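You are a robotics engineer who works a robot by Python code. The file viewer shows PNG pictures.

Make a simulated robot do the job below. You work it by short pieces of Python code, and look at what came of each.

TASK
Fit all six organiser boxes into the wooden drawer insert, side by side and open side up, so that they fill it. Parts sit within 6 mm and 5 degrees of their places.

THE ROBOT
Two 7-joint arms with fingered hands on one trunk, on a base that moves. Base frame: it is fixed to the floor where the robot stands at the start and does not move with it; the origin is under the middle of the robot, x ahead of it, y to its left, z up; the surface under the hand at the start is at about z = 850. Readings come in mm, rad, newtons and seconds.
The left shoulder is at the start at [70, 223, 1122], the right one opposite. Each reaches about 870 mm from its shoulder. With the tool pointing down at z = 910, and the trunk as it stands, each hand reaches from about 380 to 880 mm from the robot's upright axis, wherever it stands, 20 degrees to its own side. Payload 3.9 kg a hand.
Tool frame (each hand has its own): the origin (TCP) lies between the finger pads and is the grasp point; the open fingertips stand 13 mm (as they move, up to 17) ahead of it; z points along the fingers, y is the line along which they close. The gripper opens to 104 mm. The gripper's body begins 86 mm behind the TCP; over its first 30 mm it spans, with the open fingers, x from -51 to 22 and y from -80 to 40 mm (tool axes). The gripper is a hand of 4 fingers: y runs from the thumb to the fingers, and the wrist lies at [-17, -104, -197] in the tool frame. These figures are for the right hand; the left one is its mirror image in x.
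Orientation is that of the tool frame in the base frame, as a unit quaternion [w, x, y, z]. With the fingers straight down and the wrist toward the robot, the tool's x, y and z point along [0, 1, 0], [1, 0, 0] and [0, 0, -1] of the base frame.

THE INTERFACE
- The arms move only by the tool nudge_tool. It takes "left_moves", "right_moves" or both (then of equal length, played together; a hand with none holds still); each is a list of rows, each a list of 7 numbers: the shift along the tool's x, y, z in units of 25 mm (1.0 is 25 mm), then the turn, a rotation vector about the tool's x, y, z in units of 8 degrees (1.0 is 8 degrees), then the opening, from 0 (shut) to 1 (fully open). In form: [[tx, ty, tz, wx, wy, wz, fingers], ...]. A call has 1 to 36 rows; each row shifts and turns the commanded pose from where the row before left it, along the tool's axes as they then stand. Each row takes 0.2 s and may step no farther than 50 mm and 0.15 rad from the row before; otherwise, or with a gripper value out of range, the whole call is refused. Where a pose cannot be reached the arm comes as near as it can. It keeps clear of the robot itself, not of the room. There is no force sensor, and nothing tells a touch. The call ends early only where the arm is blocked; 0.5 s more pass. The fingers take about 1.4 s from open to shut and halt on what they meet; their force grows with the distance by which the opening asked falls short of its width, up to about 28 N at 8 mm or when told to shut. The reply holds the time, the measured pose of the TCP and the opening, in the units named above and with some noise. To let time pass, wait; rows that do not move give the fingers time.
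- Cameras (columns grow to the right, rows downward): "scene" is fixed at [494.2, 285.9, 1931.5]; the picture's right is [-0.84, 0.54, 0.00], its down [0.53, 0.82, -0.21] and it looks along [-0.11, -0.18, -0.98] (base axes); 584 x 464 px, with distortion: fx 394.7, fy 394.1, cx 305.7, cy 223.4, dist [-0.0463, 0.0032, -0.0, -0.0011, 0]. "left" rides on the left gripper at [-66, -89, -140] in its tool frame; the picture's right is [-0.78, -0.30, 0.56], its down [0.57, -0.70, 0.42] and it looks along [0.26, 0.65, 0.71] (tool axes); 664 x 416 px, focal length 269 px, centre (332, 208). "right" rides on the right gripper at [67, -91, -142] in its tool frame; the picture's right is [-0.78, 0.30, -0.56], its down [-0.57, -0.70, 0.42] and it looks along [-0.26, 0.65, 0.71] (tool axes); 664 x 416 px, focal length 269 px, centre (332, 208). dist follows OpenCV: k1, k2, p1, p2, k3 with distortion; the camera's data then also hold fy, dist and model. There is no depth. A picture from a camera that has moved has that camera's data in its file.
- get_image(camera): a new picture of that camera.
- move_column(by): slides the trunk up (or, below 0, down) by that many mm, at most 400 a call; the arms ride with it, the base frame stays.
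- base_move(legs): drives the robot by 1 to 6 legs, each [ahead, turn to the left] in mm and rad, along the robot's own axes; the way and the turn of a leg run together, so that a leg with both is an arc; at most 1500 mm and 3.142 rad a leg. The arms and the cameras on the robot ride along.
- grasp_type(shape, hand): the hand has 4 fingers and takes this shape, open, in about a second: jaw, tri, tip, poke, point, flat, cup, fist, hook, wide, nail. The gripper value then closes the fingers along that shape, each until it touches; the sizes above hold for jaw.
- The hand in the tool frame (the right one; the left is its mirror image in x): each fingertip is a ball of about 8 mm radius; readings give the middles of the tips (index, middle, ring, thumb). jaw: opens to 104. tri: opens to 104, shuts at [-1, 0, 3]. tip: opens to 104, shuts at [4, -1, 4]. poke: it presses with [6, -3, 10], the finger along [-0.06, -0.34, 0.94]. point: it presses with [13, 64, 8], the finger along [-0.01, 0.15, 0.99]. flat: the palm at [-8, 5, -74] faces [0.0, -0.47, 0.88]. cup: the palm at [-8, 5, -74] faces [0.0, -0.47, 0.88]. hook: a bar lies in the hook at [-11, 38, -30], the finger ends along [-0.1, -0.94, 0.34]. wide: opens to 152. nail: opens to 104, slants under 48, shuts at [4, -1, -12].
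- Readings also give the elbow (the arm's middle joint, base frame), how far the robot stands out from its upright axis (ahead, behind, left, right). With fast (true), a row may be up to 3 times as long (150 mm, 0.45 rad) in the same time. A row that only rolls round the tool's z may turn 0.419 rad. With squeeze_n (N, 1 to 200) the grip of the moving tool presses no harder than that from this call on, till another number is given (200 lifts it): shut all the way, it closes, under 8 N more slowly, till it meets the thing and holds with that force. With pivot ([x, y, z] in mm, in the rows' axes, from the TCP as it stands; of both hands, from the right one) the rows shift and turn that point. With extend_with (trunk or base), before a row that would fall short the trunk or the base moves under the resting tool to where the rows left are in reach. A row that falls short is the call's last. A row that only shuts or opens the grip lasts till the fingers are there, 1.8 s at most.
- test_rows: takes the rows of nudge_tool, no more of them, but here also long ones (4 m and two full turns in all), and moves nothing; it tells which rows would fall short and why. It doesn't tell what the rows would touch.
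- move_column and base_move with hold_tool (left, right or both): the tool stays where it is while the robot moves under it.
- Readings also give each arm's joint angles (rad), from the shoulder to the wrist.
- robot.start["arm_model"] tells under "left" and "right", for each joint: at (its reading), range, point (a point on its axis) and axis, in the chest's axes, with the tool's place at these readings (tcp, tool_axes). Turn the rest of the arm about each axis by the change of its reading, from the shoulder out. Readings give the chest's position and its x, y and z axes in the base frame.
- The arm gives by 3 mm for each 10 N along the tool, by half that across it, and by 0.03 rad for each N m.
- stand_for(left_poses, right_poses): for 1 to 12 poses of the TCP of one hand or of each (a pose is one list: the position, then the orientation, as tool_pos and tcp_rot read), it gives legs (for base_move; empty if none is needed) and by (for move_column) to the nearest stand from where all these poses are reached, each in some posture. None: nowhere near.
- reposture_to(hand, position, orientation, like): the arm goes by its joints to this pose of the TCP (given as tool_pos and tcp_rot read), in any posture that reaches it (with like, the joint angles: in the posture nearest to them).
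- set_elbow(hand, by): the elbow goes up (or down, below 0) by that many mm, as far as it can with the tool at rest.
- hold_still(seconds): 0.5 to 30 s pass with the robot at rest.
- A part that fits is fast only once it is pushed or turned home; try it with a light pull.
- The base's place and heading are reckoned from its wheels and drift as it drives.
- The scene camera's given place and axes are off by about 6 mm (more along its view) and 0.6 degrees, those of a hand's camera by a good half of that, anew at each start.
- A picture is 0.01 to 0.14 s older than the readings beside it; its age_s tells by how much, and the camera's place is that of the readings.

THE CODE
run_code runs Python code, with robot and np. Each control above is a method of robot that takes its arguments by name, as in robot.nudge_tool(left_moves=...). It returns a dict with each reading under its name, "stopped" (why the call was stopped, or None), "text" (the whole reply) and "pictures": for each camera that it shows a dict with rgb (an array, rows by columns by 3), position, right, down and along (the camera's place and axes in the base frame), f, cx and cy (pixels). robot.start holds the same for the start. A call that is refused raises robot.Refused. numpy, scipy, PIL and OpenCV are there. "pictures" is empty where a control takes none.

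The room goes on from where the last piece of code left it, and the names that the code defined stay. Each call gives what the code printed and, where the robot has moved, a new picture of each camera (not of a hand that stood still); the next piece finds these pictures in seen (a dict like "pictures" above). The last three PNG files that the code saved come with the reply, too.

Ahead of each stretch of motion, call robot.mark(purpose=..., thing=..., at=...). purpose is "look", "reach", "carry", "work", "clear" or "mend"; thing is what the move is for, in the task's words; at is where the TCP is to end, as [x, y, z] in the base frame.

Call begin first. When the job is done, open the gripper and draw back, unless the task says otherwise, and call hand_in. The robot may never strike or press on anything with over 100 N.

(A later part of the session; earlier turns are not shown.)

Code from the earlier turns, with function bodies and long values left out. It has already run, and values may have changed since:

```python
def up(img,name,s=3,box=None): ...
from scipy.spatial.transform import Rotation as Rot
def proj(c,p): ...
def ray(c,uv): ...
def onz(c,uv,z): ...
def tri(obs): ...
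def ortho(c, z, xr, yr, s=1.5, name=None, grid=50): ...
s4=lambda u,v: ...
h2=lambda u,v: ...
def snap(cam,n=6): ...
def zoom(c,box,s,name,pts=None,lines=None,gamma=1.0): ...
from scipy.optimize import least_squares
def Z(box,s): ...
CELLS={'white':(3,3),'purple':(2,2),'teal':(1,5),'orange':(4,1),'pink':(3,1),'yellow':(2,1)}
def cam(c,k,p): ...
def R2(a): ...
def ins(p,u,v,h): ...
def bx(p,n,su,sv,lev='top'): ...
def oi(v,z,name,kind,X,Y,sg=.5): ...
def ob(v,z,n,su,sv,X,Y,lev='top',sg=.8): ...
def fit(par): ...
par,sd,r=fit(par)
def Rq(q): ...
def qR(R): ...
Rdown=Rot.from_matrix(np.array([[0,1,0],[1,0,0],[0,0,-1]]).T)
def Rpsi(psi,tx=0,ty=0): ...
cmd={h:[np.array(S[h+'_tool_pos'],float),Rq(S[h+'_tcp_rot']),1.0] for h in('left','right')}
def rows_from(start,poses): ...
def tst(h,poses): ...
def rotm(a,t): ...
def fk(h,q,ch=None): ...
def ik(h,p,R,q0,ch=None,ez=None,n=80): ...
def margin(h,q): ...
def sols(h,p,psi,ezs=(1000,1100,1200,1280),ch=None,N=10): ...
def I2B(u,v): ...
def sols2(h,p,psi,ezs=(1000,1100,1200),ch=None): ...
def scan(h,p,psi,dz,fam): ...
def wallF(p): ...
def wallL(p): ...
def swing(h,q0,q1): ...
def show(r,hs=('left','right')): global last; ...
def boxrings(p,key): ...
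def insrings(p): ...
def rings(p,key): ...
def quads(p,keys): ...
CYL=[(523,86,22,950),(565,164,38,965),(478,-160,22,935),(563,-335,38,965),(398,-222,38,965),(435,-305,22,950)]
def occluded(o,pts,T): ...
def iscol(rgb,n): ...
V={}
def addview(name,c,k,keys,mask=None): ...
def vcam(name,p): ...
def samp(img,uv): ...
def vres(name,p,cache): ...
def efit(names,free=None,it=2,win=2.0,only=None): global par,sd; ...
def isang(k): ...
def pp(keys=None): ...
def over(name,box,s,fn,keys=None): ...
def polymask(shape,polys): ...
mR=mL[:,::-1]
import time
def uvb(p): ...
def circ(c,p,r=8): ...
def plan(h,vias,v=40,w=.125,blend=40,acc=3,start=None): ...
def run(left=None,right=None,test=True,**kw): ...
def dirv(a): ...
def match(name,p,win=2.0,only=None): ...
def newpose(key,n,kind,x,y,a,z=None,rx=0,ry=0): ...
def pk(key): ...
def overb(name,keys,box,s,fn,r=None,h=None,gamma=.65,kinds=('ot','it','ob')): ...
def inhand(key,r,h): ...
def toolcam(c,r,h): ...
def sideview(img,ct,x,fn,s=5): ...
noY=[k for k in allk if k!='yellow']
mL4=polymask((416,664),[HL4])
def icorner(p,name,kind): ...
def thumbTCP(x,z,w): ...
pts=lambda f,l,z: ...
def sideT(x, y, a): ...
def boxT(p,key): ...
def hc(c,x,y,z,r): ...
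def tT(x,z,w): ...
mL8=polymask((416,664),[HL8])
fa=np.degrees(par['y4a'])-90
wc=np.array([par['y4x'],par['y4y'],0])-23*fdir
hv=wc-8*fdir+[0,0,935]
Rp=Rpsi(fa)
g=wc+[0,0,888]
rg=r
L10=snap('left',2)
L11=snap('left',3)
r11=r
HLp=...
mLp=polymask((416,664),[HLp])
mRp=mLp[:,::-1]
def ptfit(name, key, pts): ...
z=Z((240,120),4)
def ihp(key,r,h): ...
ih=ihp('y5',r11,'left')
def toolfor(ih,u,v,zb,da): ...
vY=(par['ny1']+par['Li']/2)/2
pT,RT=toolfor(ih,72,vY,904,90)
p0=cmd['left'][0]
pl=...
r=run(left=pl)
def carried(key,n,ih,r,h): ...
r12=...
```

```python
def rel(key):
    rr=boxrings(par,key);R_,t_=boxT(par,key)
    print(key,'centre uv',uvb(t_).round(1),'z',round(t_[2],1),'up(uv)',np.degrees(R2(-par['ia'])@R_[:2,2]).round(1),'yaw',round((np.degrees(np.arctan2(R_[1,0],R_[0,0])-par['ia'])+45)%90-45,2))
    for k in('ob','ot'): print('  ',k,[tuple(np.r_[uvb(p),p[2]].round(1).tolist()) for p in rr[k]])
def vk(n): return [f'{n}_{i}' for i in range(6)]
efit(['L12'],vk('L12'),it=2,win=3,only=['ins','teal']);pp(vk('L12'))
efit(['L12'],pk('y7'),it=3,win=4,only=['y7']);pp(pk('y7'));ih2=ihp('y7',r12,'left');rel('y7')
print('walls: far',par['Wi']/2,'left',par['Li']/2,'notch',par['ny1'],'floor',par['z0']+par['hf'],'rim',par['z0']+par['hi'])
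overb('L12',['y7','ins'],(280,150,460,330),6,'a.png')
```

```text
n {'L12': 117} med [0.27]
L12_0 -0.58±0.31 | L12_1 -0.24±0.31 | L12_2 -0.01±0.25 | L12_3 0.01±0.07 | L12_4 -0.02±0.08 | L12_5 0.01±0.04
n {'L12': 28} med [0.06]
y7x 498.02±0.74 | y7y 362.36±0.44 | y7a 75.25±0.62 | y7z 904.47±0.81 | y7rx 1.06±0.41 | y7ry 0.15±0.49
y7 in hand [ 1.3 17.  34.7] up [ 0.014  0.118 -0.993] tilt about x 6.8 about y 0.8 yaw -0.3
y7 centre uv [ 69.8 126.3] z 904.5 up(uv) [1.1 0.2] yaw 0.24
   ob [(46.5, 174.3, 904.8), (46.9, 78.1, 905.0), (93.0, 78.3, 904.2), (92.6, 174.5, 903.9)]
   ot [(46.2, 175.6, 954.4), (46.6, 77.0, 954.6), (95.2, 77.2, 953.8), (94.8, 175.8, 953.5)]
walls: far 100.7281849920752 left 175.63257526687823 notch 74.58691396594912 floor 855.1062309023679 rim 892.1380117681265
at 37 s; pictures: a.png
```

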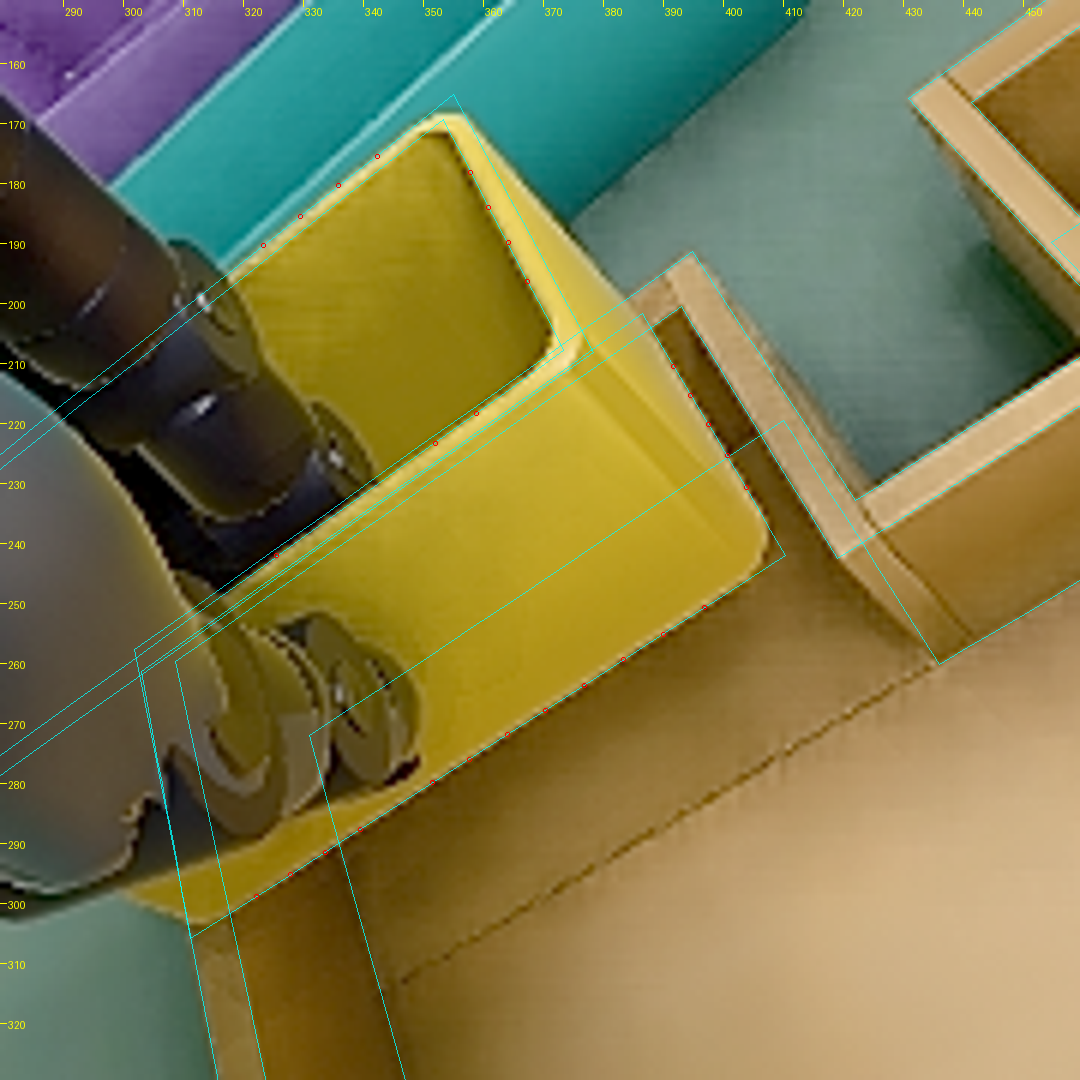

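```python
def dUV(du,dv,dz=0): return np.r_[R2(par['ia'])@[du,dv],dz]
p0,R0_,_=cmd['left']
pl=plan('left',[(p0+dUV(2,-1.3,-6),R0_,0),(p0+dUV(2.5,-1.3,-40),R0_,0),(p0+dUV(6,-1.3,-46),R0_,0),(p0+dUV(6.3,-1.3,-49.5),R0_,0)],v=10,blend=4,acc=2)
print(len(pl))
r=run(left=pl)
L13=snap('left',3);r13=r
carried('y8','yellow',ih2,r,'left');addview('L13',L13,'L',noY+['y8'],mLp)
efit(['L13'],vk('L13'),it=2,win=3,only=['ins','teal'])
efit(['L13'],pk('y8'),it=3,win=3,only=['y8']);ihp('y8',r13,'left');rel('y8')
overb('L13',['y8','ins'],(260,130,460,330),6,'a.png')
```

```text
7
stopped None t 39.1 chest [-1.9, -1.0, 1120.4]
left [483.  364.9 891.4] err [-1.5  0.7  1.9] [-0.27 -0.23 -0.17] grip 0.0 q [1.161, 2.072, -1.651, 2.365, 0.955, -0.339, 0.754] elbow [60.2, 491.9, 1227.6]
tips [[-6.7, 6.2, 4.6], [10.8, 7.7, 4.3], [30.2, -5.5, -64.0], [-0.8, -6.8, 3.1]]
left [0.00000000e+00 0.00000000e+00 1.13686838e-13] [0. 0. 0.]
n {'L13': 108} med [0.39]
n {'L13': 15} med [0.24]
y8 in hand [ 1.3 17.6 34.2] up [-0.013  0.11  -0.994] tilt about x 6.3 about y -0.7 yaw -0.7
y8 centre uv [ 75.7 126.6] z 859.3 up(uv) [ 0.2 -1.5] yaw 0.84
   ob [(51.9, 174.3, 860.6), (53.3, 78.2, 858.1), (99.5, 78.9, 857.9), (98.1, 175.0, 860.5)]
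   ot [(50.8, 174.2, 910.3), (52.3, 75.6, 907.6), (100.9, 76.3, 907.5), (99.5, 175.0, 910.1)]
at 39 s; pictures: scene, left, a.png
```

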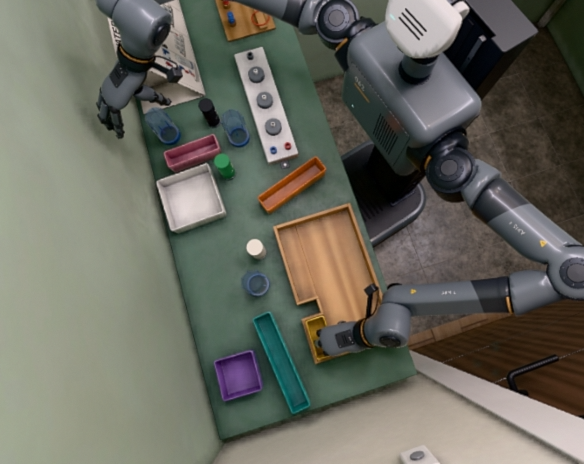

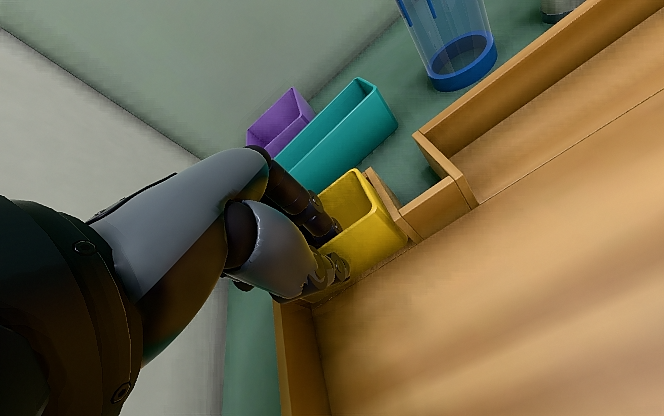

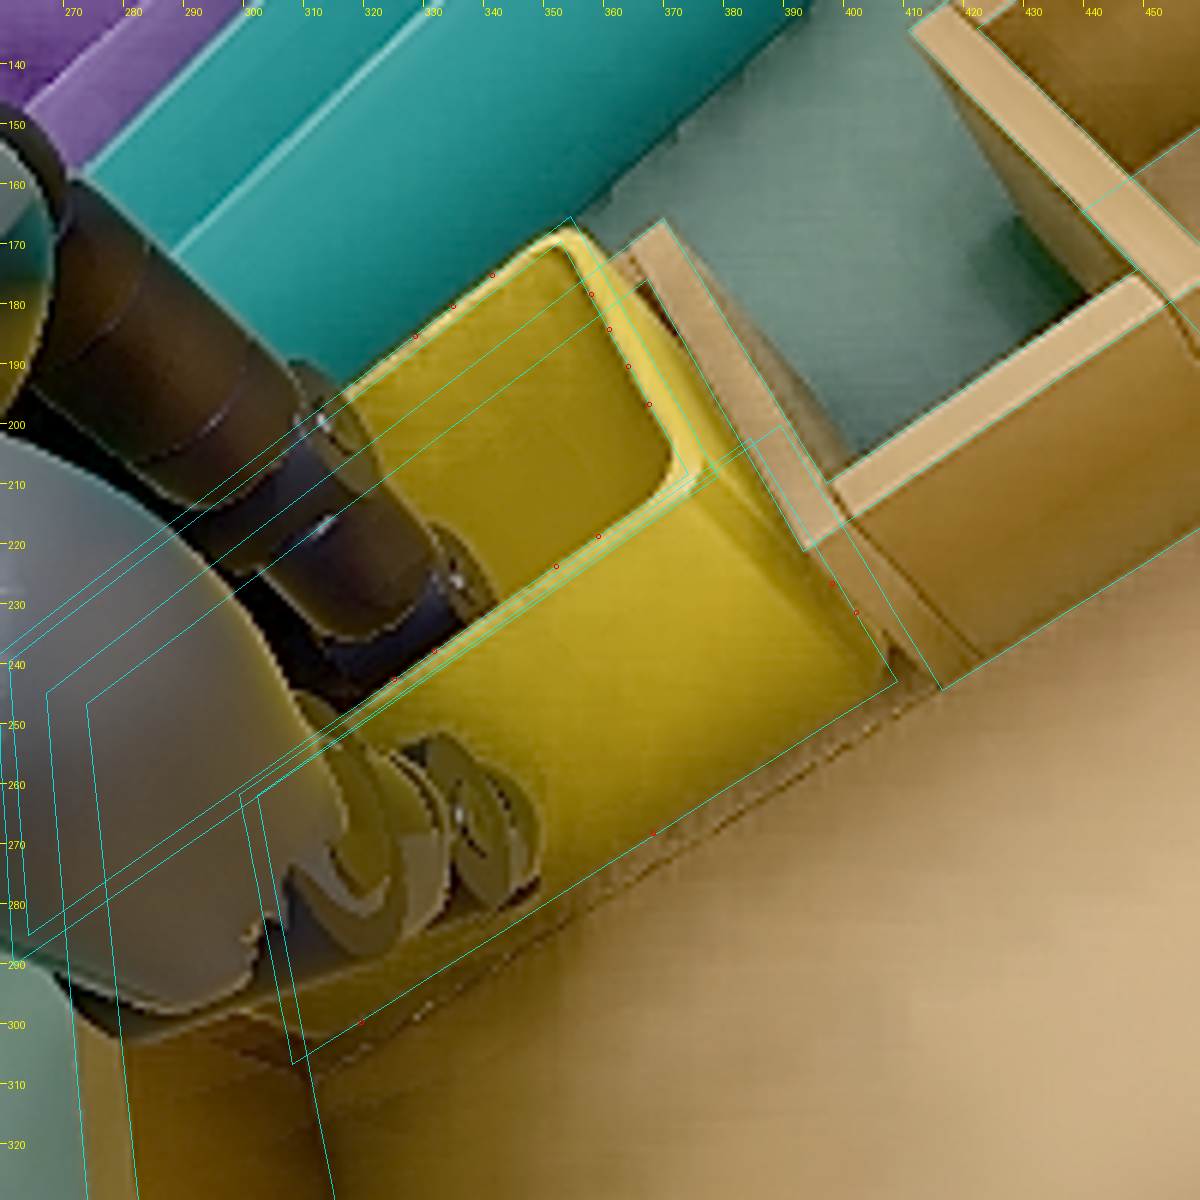

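```python
p0,R0_,_=cmd['left']
robot.mark(purpose='clear',thing='yellow organiser box',at=[660,330,1150])
pl=[(p0+[0,0,-1.5],R0_,0.0),(p0+[0,0,-1.5],R0_,.13)]
r=run(left=pl[1:]*1)
pl=plan('left',[(p0+dUV(-1,0,55),R0_,.13),((560,350,1060),Rpsi(-16),.2),((660,330,1150),Rpsi(-16.4),.25)],v=42,blend=30,acc=4)
r=run(left=pl)
S5=snap('scene',5);L14=snap('left',2)
newpose('Y','yellow','insert',*I2B(75.8,125.5),par['ia']+np.pi/2)
addview('S5',S5,'S',noY+['Y'],None)
overb('S5',['Y','ins'],(260,190,410,375),6,'a.png',kinds=('ot',),gamma=1)
```

```text
stopped None t 40.0 chest [0.0, -0.8, 1121.8]
left [484.8 363.5 887.3] err [ 0.3 -0.7 -0.7] [-0.16 -0.   -0.16] grip 0.5 q [1.157, 2.065, -1.658, 2.36, 0.939, -0.333, 0.764] elbow [64.3, 493.9, 1230.0]
tips [[-7.0, 7.4, 5.0], [10.9, 9.7, 4.7], [30.3, -5.3, -64.0], [1.5, -11.5, 2.6]]
stopped None t 42.8 chest [0.2, -0.9, 1122.3]
left [ 659.2  329.6 1150.5] err [-0.8 -0.4  0.5] [0.09 0.07 0.3 ] grip 26.0 q [1.672, 1.438, -1.265, 1.524, 1.749, -1.21, 0.216] elbow [233.0, 447.3, 1238.0]
tips [[-8.3, 19.5, 3.9], [11.0, 19.5, 4.4], [30.1, -7.4, -53.8], [-0.1, -21.8, 3.0]]
scene [0. 0. 0.] [0. 0. 0.]
left [0. 0. 0.] [0. 0. 0.]
at 43 s; pictures: scene, left, a.png
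```

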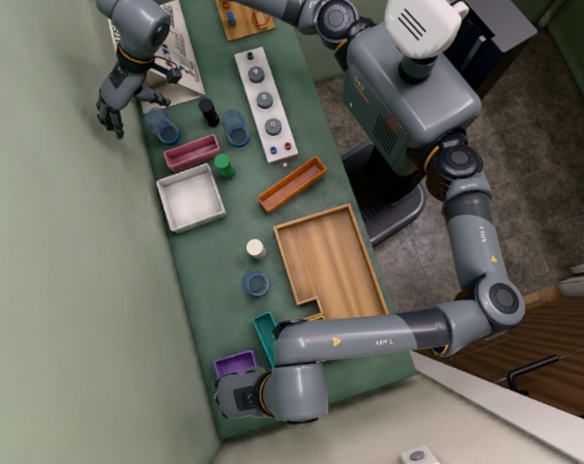

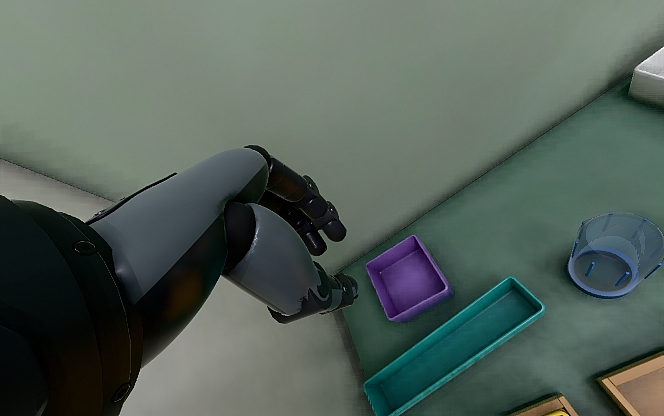

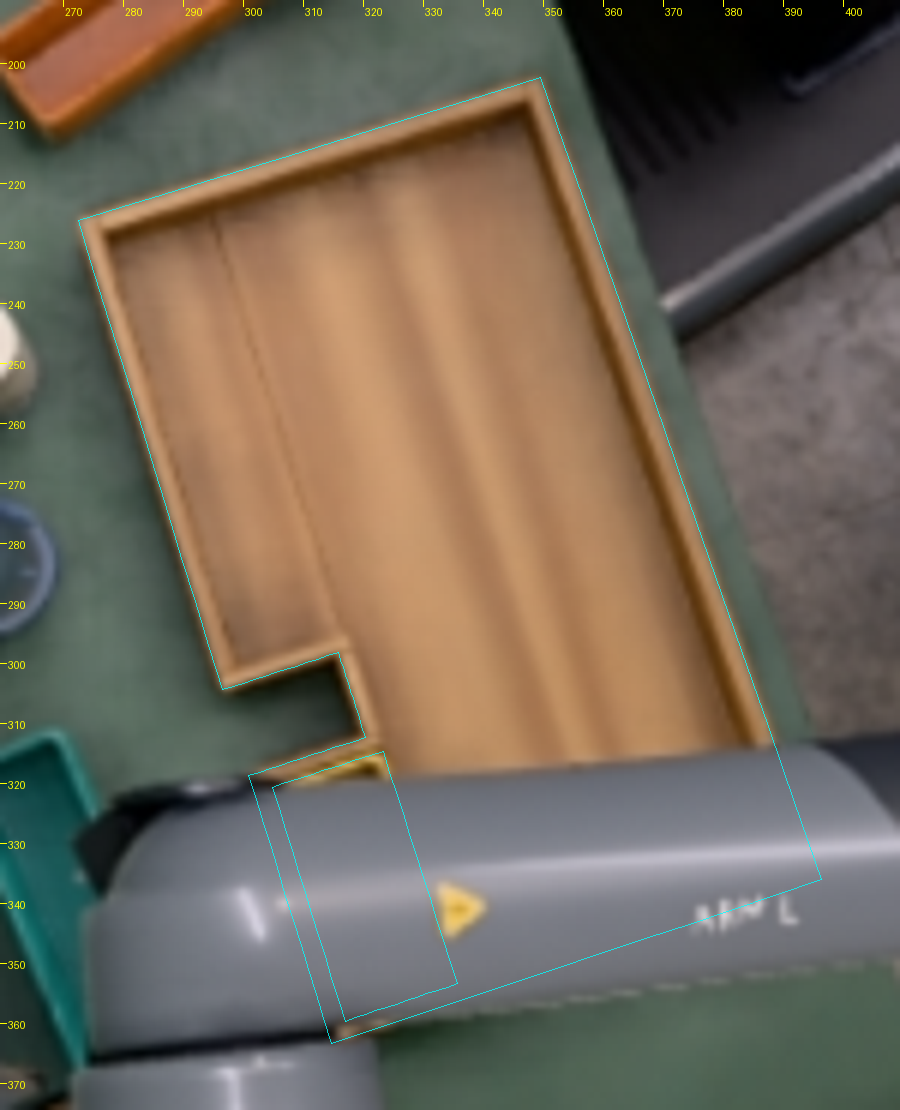

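```python
oa=np.degrees(par['orangea']);psiO=oa+90
gO=np.array([par['orangex'],par['orangey'],0])+23*dirv(psiO)
robot.mark(purpose='reach',thing='orange organiser box',at=[gO[0],gO[1],889])
q2,e=ik('right',(gO[0]+15,gO[1]-15,1080),Rpsi(psiO-10),[1,1,-1,2,1.4,-1.3,0.3],None,1130);print(q2.round(2),e,fk('right',q2)[2][3])
pl=plan('right',[((450,-160,1140),0,1)],v=42)
r=run(right=pl)
R1=snap('right',2)
```

```text
[ 1.14  1.11 -0.51  2.44  1.88 -1.33  0.13] 0.0 [ 290.9965617  -428.56816935 1130.00399239]
stopped None t 44.3 chest [0.2, -0.6, 1122.3]
right [ 448.9 -159.6 1142.1] err [-1.1  0.4  2.1] [0. 0. 0.] grip 103.5 q [1.213, 1.365, -0.428, 2.072, -1.693, 1.765, -2.22] elbow [239.4, -463.4, 1179.8]
tips [[11.7, 59.3, 3.5], [-10.9, 60.4, 4.6], [-34.7, 60.1, -0.1], [-0.2, -59.9, 0.7]]
right [0. 0. 0.] [0. 0. 0.]
at 44 s; pictures: scene, right
```

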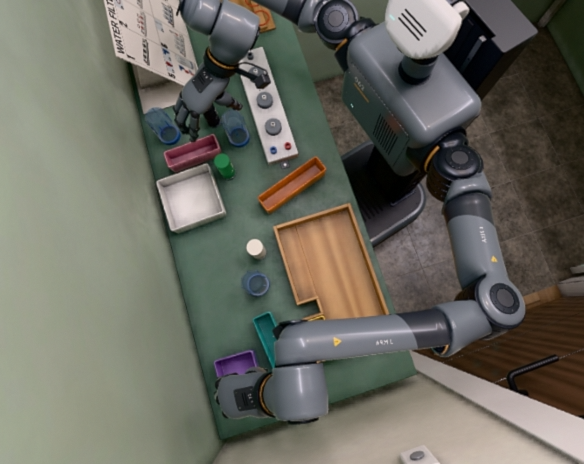

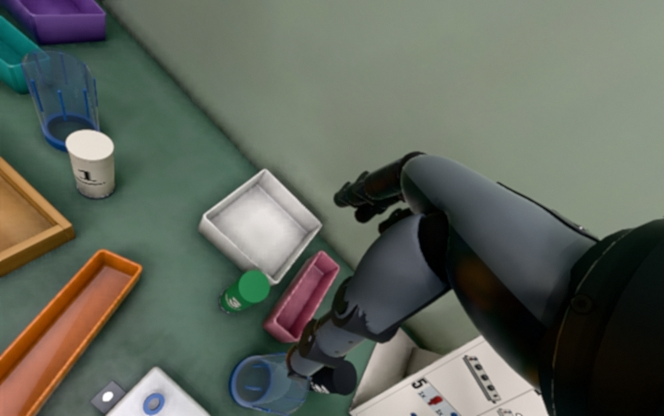

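```python
S6=snap('scene',4)
zoom(S6,(90,0,300,180),6,'a.png',gamma=.8)
zoom(R1,(200,230,560,416),4,'b.png',gamma=.8)
V['S5']['mask']=polymask((464,584),[[(270,318),(400,310),(520,280),(520,430),(210,430),(210,365),(270,360)]])
addview('R1',R1,'R',noY,mR)
addview('L14',L14,'L',noY,mL8)
efit(['R1'],vk('R1'),it=1,win=4);efit(['L14'],vk('L14'),it=1,win=4)
efit(['R0','R1'],vk('R0')+vk('R1')+[f'R{i}' for i in range(6)],it=2,win=3);pp([f'R{i}' for i in range(6)]+vk('R1'))
over('R1',(0,0,400,416),3,'c.png')
```

```text
scene [0. 0. 0.] [0. 0. 0.]
n {'R1': 137} med [0.43]
n {'L14': 85} med [0.53]
n {'R0': 116, 'R1': 143} med [0.43, 0.37]
R0 -2.43±0.82 | R1 -4.34±0.76 | R2 -6.26±0.59 | R3 0.05±0.11 | R4 -0.28±0.13 | R5 0.32±0.09 | R1_0 0.58±0.44 | R1_1 -0.29±0.45 | R1_2 -0.28±0.43 | R1_3 0.02±0.09 | R1_4 0.11±0.09 | R1_5 0.06±0.09
at 44 s; pictures: a.png, b.png, c.png
```

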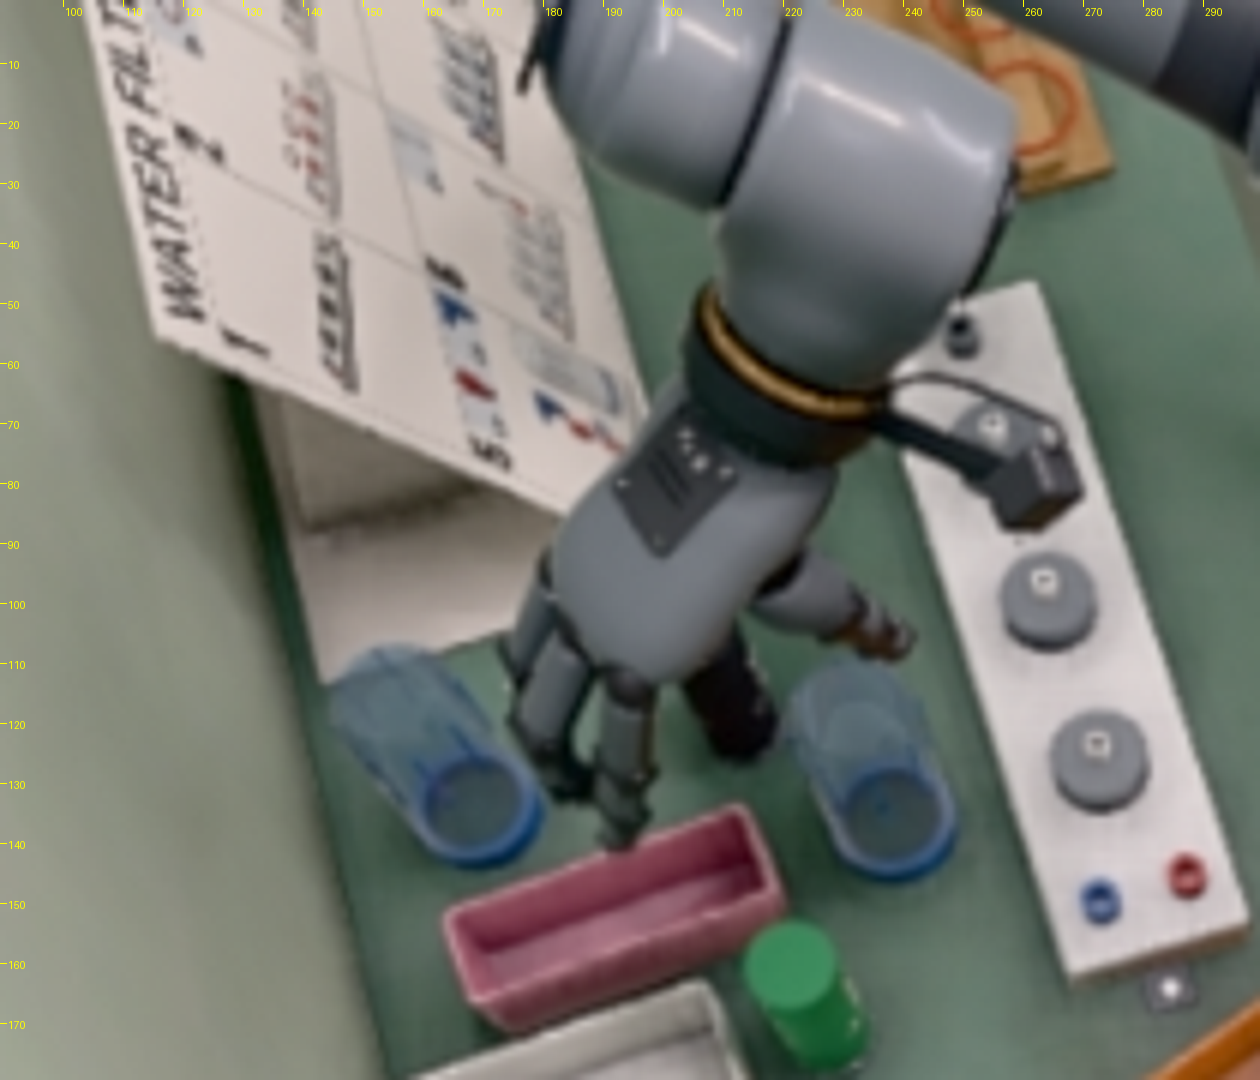

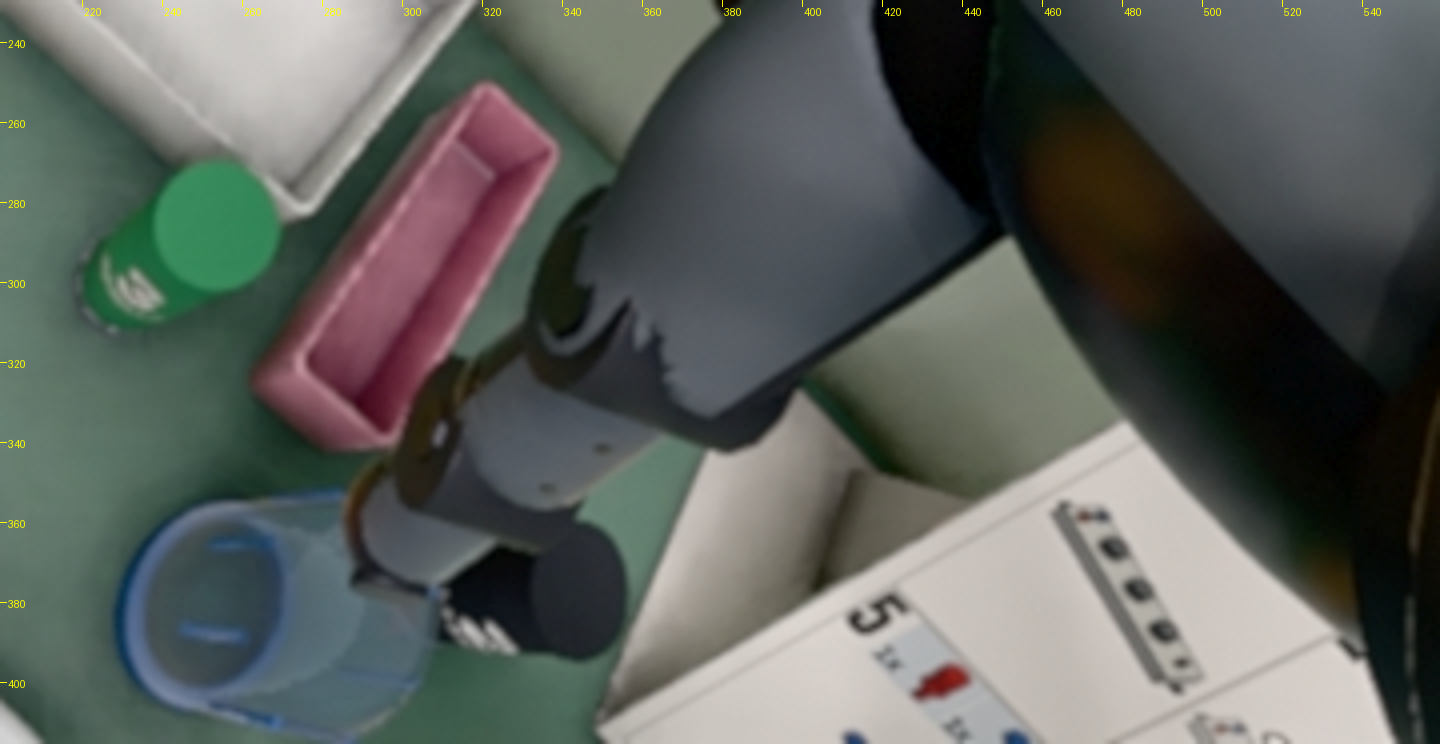

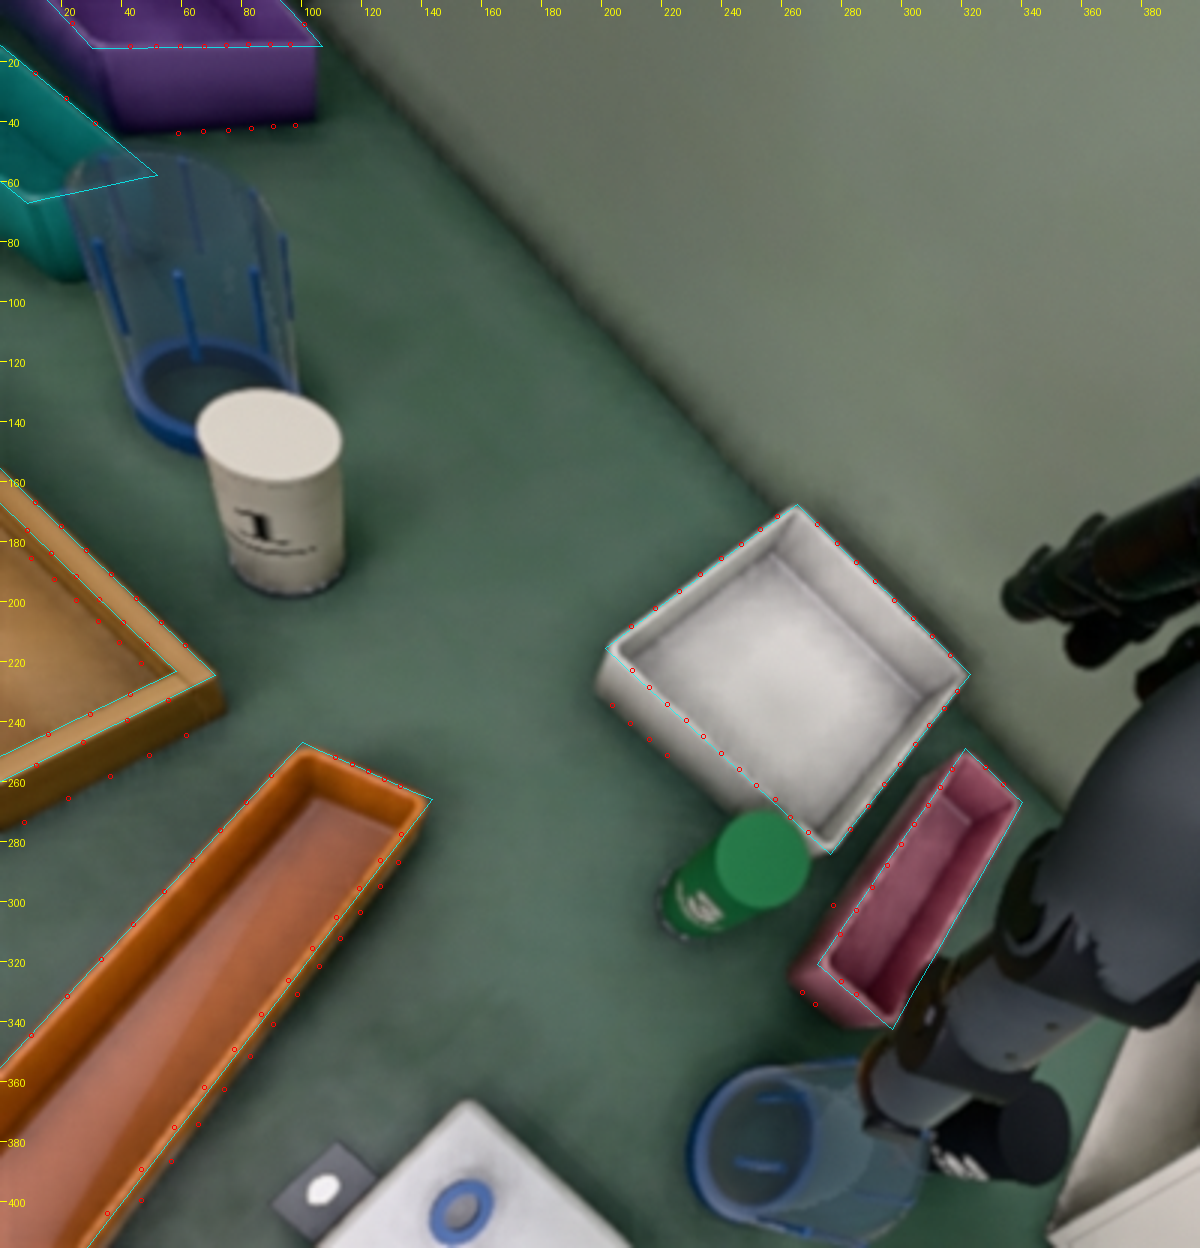

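```python
cS=vcam('S0',par);c1=vcam('R1',par);za=Z((90,0),6);zb=Z((200,230),4)
p5,e=tri([(cS,za(490,455)),(c1,zb(876,612))]);print('digit5',p5,e)
b0=onz(c1,zb(597,722),par['z0']+3);print('bottom corner',b0,onz(cS,(204,94),par['z0']+3))
# sign's left edge: intersection of the two viewing planes
n1=np.cross(ray(cS,za(155,338)),ray(cS,za(560,515)));n2=np.cross(ray(c1,zb(597,722)),ray(c1,zb(1125,420)))
d=ray(cS,za(155,338));top=cS['position']+d*((c1['position']-cS['position'])@n2)/(d@n2);print('top corner',top,uvb(top))
print('black top',tri([(cS,(205.5,105.5)),(c1,zb(580,590))]))
print('glass2',onz(cS,za(892,822),862),onz(c1,zb(203,608),862),'glass3',onz(cS,za(478,808),862))
print('green',tri([(cS,(221.3,160)),(c1,zb(217,225))]))
```

```text
digit5 [ 471.07960331 -441.70818799  961.50544463] [0.19053792369924527, 0.1905379236993873]
bottom corner [ 416.3898292  -407.19400926  854.87216502] [ 414.96168922 -411.77375205  854.87216502]
top corner [ 562.67853937 -461.47015182 1097.23509875] [ 345.34153121 -652.78068603]
black top (array([ 435.02805396, -321.25735286,  945.5549502 ]), [1.1561405848162296, 1.1561405848165387])
glass2 [ 398.99150163 -233.3473397   862.        ] [ 395.10114698 -232.53793872  862.        ] glass3 [ 564.33600344 -349.26358691  862.        ]
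green (array([ 477.46859966, -156.20148206,  951.2003442 ]), [0.4468196784939591, 0.4468196784941112])
at 44 s; pictures: none, as the robot has not moved
```

```python
CYL[:]=[(523,85,21,946),(569,158.5,30,970),(477.5,-156,21,950),(564,-349,30,970),(397,-233,30,970),(435,-321,21,947)]
pO=np.array([gO[0]+12,gO[1]-10,1060.])
q2,e=ik('right',pO,Rpsi(psiO-6),q2,None,1150);print(q2.round(2),e)
try:
    r=robot.reposture_to(hand='right',position=[float(x) for x in pO],orientation=qR(Rpsi(psiO-6)),like=[float(x) for x in q2])
    cmd['right'][:2]=[pO,Rpsi(psiO-6)];show(r)
    r=robot.grasp_type(shape='tri',hand='right');show(r,['right']);print(r['right_fingertips'])
    R2v=snap('right',2)
except robot.Refused as e: print('refused',e)
```

```text
[ 1.2   1.18 -0.64  2.45  1.92 -1.21  0.03] 0.0
stopped None t 49.4 chest [0.3, 0.6, 1125.9]
left [ 658.   330.2 1148.9] err [-2.   0.2 -1.1] [ 0.09  0.07 -0.02] grip 26.0 q [1.663, 1.443, -1.271, 1.532, 1.751, -1.197, 0.209] elbow [237.8, 449.6, 1243.7]
right [ 358.7   -6.7 1059.7] err [-0.6  0.1 -0.3] [0.   0.   0.08] grip 103.5 q [1.176, 1.164, -0.628, 2.452, 1.902, -1.216, 0.031] elbow [282.2, -434.1, 1145.9]
stopped None t 50.3 chest [0.4, 0.5, 1125.9]
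right [ 358.8   -6.9 1060. ] err [-0.5 -0.1  0. ] [0.   0.   0.08] grip 103.6 q [1.175, 1.164, -0.628, 2.45, 1.902, -1.216, 0.03] elbow [284.3, -435.3, 1146.6]
[[11.7, 59.3, 3.5], [-10.9, 60.4, 4.6], [-30.3, -7.8, -51.4], [-0.2, -59.9, 0.7]]
right [0. 0. 0.] [0. 0. 0.]
at 50 s; pictures: scene, right
```

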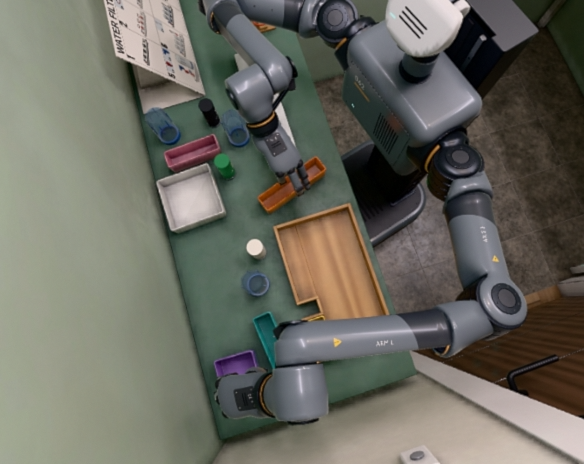

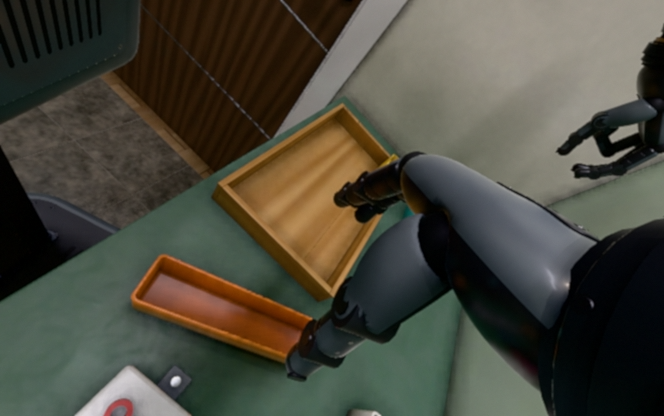

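```python
r2=r
addview('R2',R2v,'R',noY+['Y'],mR)
efit(['R2'],vk('R2')+[f'R{i}' for i in range(6)],it=1,win=4)
GLOB=['z0','ix','iy','ia','Li','Wi','t','tn','hi','hf','ny1','ny2','nx','cell','gap','hb','wt','tp']
CAMK=[f'{c}{i}' for c in 'SLR' for i in range(6)]
def globalfit(names,it=2,win=2.2):
    ks=GLOB+CAMK+[k for n in names if V[n]['k']!='S' for k in vk(n)]
    for key in sorted({k for n in names for k in V[n]['keys']}-{'ins'}): ks+=pk(key)
    efit(names,ks,it=it,win=win);pp(GLOB+CAMK)
for n in CELLS: par[n+'h']=0.
t0=time.time()
globalfit(['S0','S5','L0','L1','L2','L4','L5','L8','L14','R0','R1','R2']);print(time.time()-t0)
for k in('orange','white','pink','purple','teal'):pp(pk(k))
overb('R2',['ins','orange'],(110,80,430,400),4,'a.png',r2,'right',gamma=.8)
```

```text
n {'R2': 130} med [0.5]
n {'S0': 200, 'S5': 144, 'L0': 256, 'L1': 130, 'L2': 46, 'L4': 171, 'L5': 78, 'L8': 133, 'L14': 86, 'R0': 114, 'R1': 144, 'R2': 152} med [0.39, 0.36, 0.27, 0.23, 0.36, 0.2, 0.34, 0.18, 0.3, 0.38, 0.3, 0.43]
z0 850.68±1.45 | ix 397.77±0.53 | iy 257.93±0.54 | ia -14.94±0.08 | Li 351.94±0.55 | Wi 201.70±0.32 | t 7.76±0.08 | tn 5.72±0.12 | hi 39.92±0.50 | hf 2.90±0.58 | ny1 74.67±0.20 | ny2 25.67±0.21 | nx 50.82±0.19 | cell 50.15±0.10 | gap 1.36±0.20 | hb 49.82±0.47 | wt 2.76±0.19 | tp 1.50±0.23 | S0 -1.88±2.87 | S1 -1.16±3.16 | S2 11.50±1.81 | S3 0.06±0.17 | S4 -0.12±0.16 | S5 0.09±0.08 | L0 2.08±0.93 | L1 -0.86±0.75 | L2 -9.76±0.97 | L3 -0.16±0.08 | L4 -0.27±0.07 | L5 -0.06±0.07 | R0 -2.02±0.96 | R1 -4.47±0.98 | R2 -5.86±1.07 | R3 0.02±0.11 | R4 -0.18±0.10 | R5 0.29±0.10
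36.21521759033203
orangex 348.85±0.47 | orangey -20.26±0.46 | orangea 4.19±0.13
whitex 601.86±0.50 | whitey -138.18±0.50 | whitea -11.89±0.11
pinkx 533.57±0.61 | pinky -251.81±0.62 | pinka -11.31±0.23
purplex 725.60±0.65 | purpley 327.01±0.69 | purplea -16.42±0.36
tealx 618.92±0.59 | tealy 358.07±0.67 | teala -8.07±0.13
at 50 s; pictures: a.png
```

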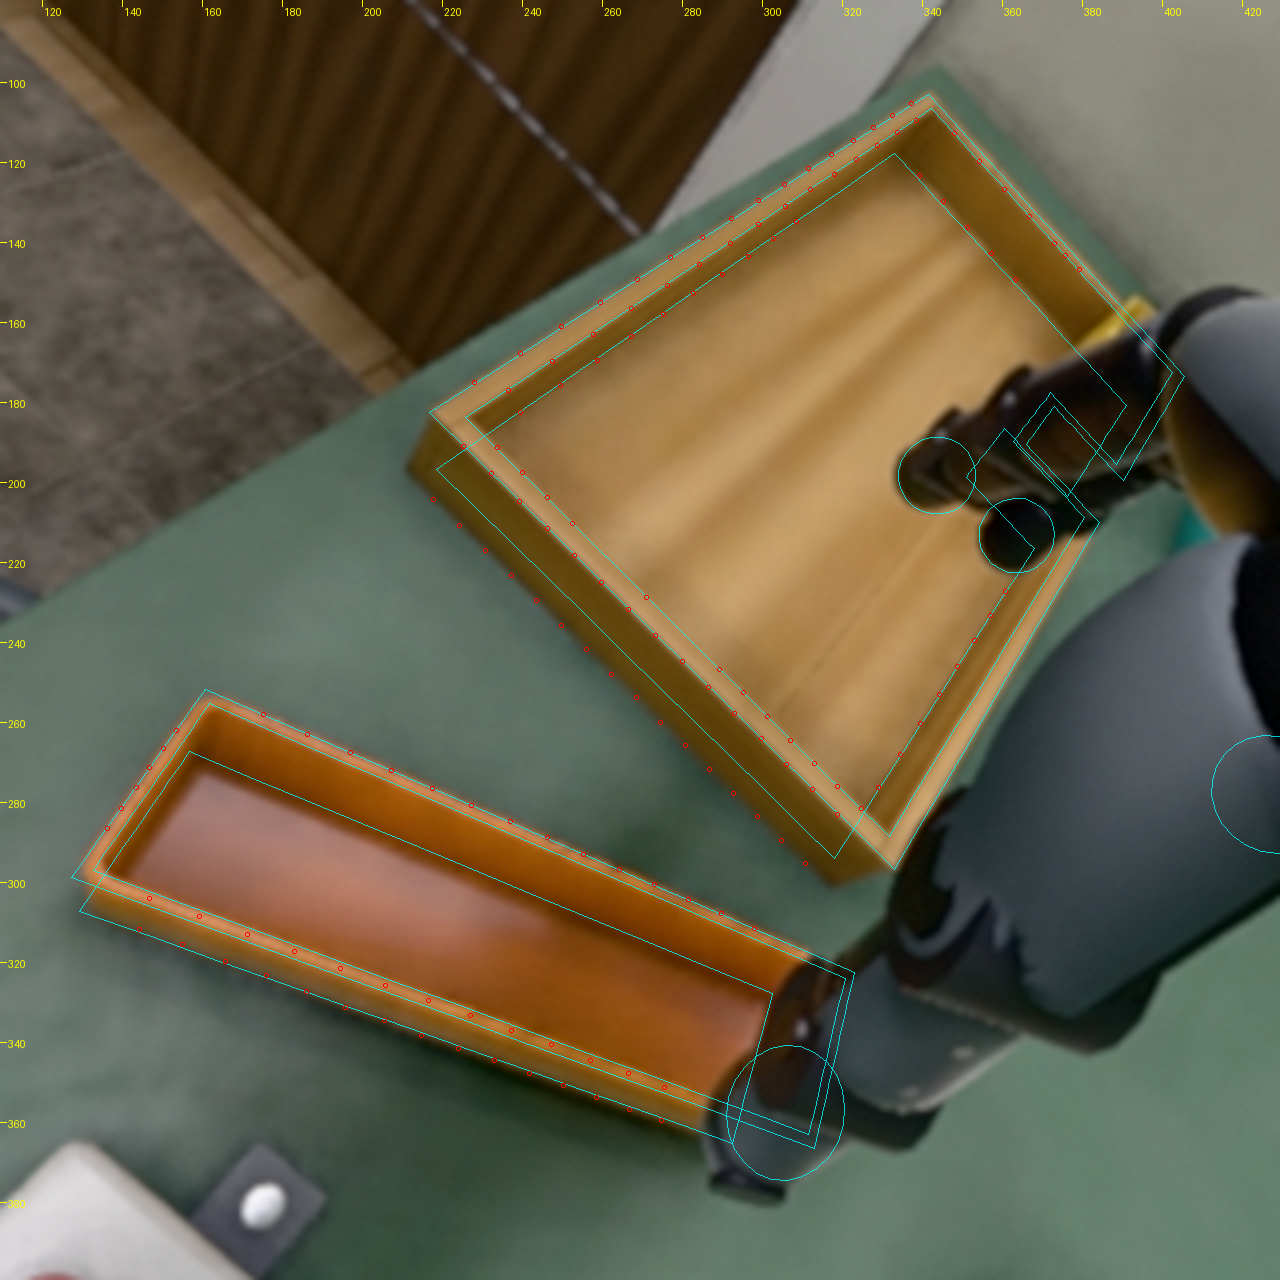

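```python
oa=np.degrees(par['orangea']);psiO=oa+90
gO=np.array([par['orangex'],par['orangey'],0])+23*dirv(psiO)+1*dirv(psiO+90);gO[2]=888
pl=plan('right',[(gO+[0,0,55],psiO,.17),(gO+[0,0,28],psiO,.15)],v=30,blend=15,acc=2)
pl=pl[:-1]+plan('right',[(gO,psiO,.15)],v=14,acc=1.5,start=pl[-2])
print([(round(p[2]),round(g,2)) for p,R,g in pl])
r=run(right=pl)
R3=snap('right',3);r3=r
addview('R3',R3,'R',noY+['Y'],mRp)
overb('R3',['ins','orange'],(110,60,430,380),4,'a.png',r3,'right',gamma=.8)
```

```text
[(1048, np.float64(0.92)), (1025, np.float64(0.75)), (1001, np.float64(0.58)), (977, np.float64(0.41)), (954, np.float64(0.25)), (929, np.float64(0.16)), (920, np.float64(0.16)), (908, np.float64(0.15)), (896, np.float64(0.15)), (888, np.float64(0.15))]
stopped stopped in row 10 (right hand): the arm was blocked; the commanded pose is now the measured one t 53.6 chest [-0.9, -0.4, 1124.7]
right [349.6   1.3 904.9] err [ 3.4 -1.3 16.9] [-0.31 -0.81 -0.07] grip 8.0 q [0.59, 0.817, -0.696, 2.492, 1.293, -1.384, -0.18] elbow [248.5, -403.7, 971.2]
tips [[7.9, 8.8, 2.7], [-10.4, 7.6, 2.1], [-30.2, -5.5, -62.2], [0.7, -4.6, 0.1]]
right [0.04714045 0.08164966 0.14142136] [0.00032998 0.00016997 0.00012472]
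at 54 s; pictures: scene, right, a.png
```

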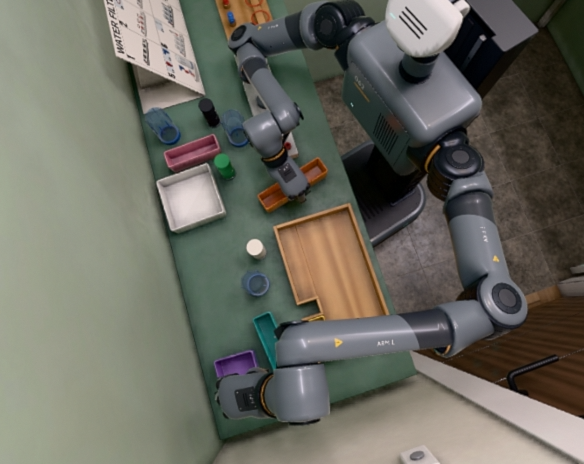

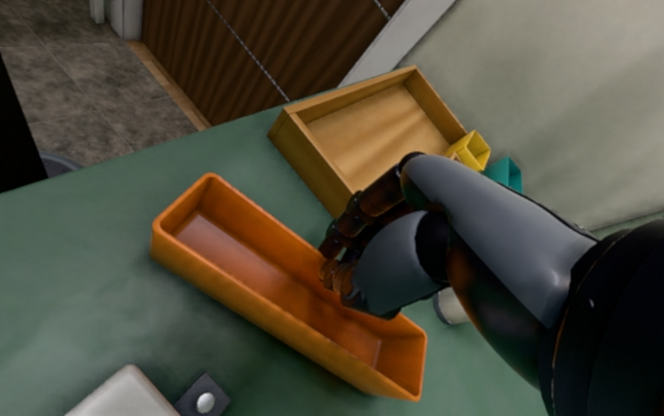

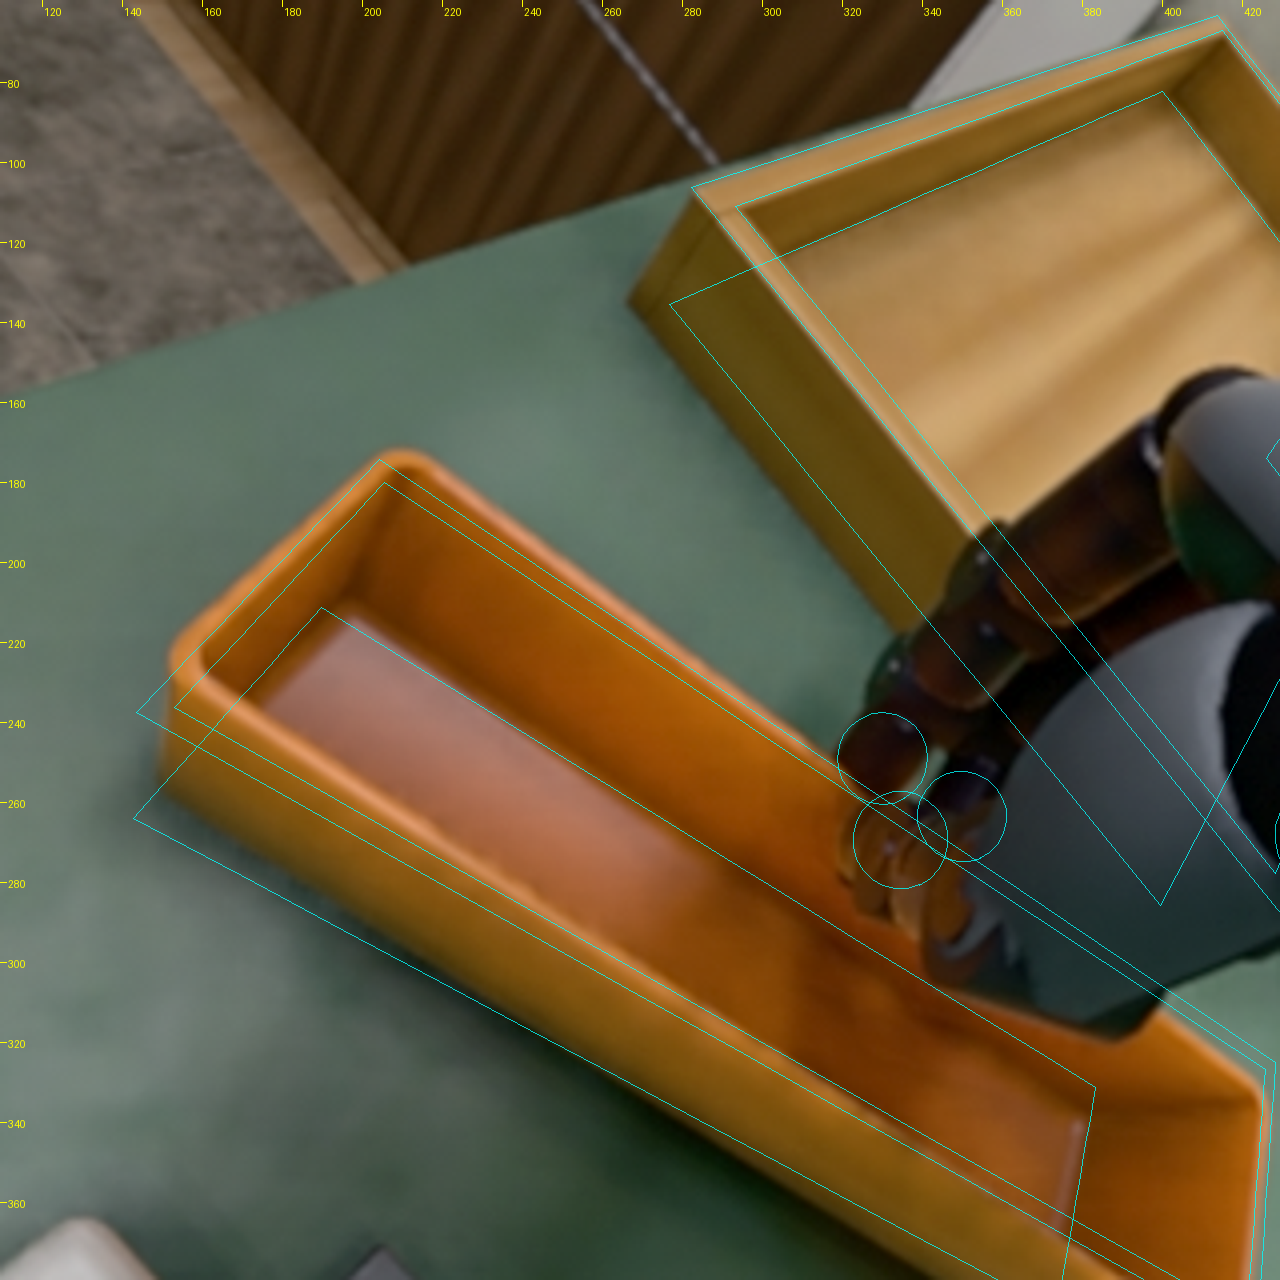

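```python
q=robot.get_image(camera='scene');print(q['text'])
S7=snap('scene',4);zoom(S7,(190,0,360,220),6,'a.png',gamma=.8)
R3=snap('right',3)
zoom(R3,(280,190,420,330),8,'b.png',gamma=.55)
```

```text
taken
scene [0. 0. 0.] [0. 0. 0.]
right [0. 0. 0.] [0. 0. 0.]
at 54 s; pictures: a.png, b.png
```

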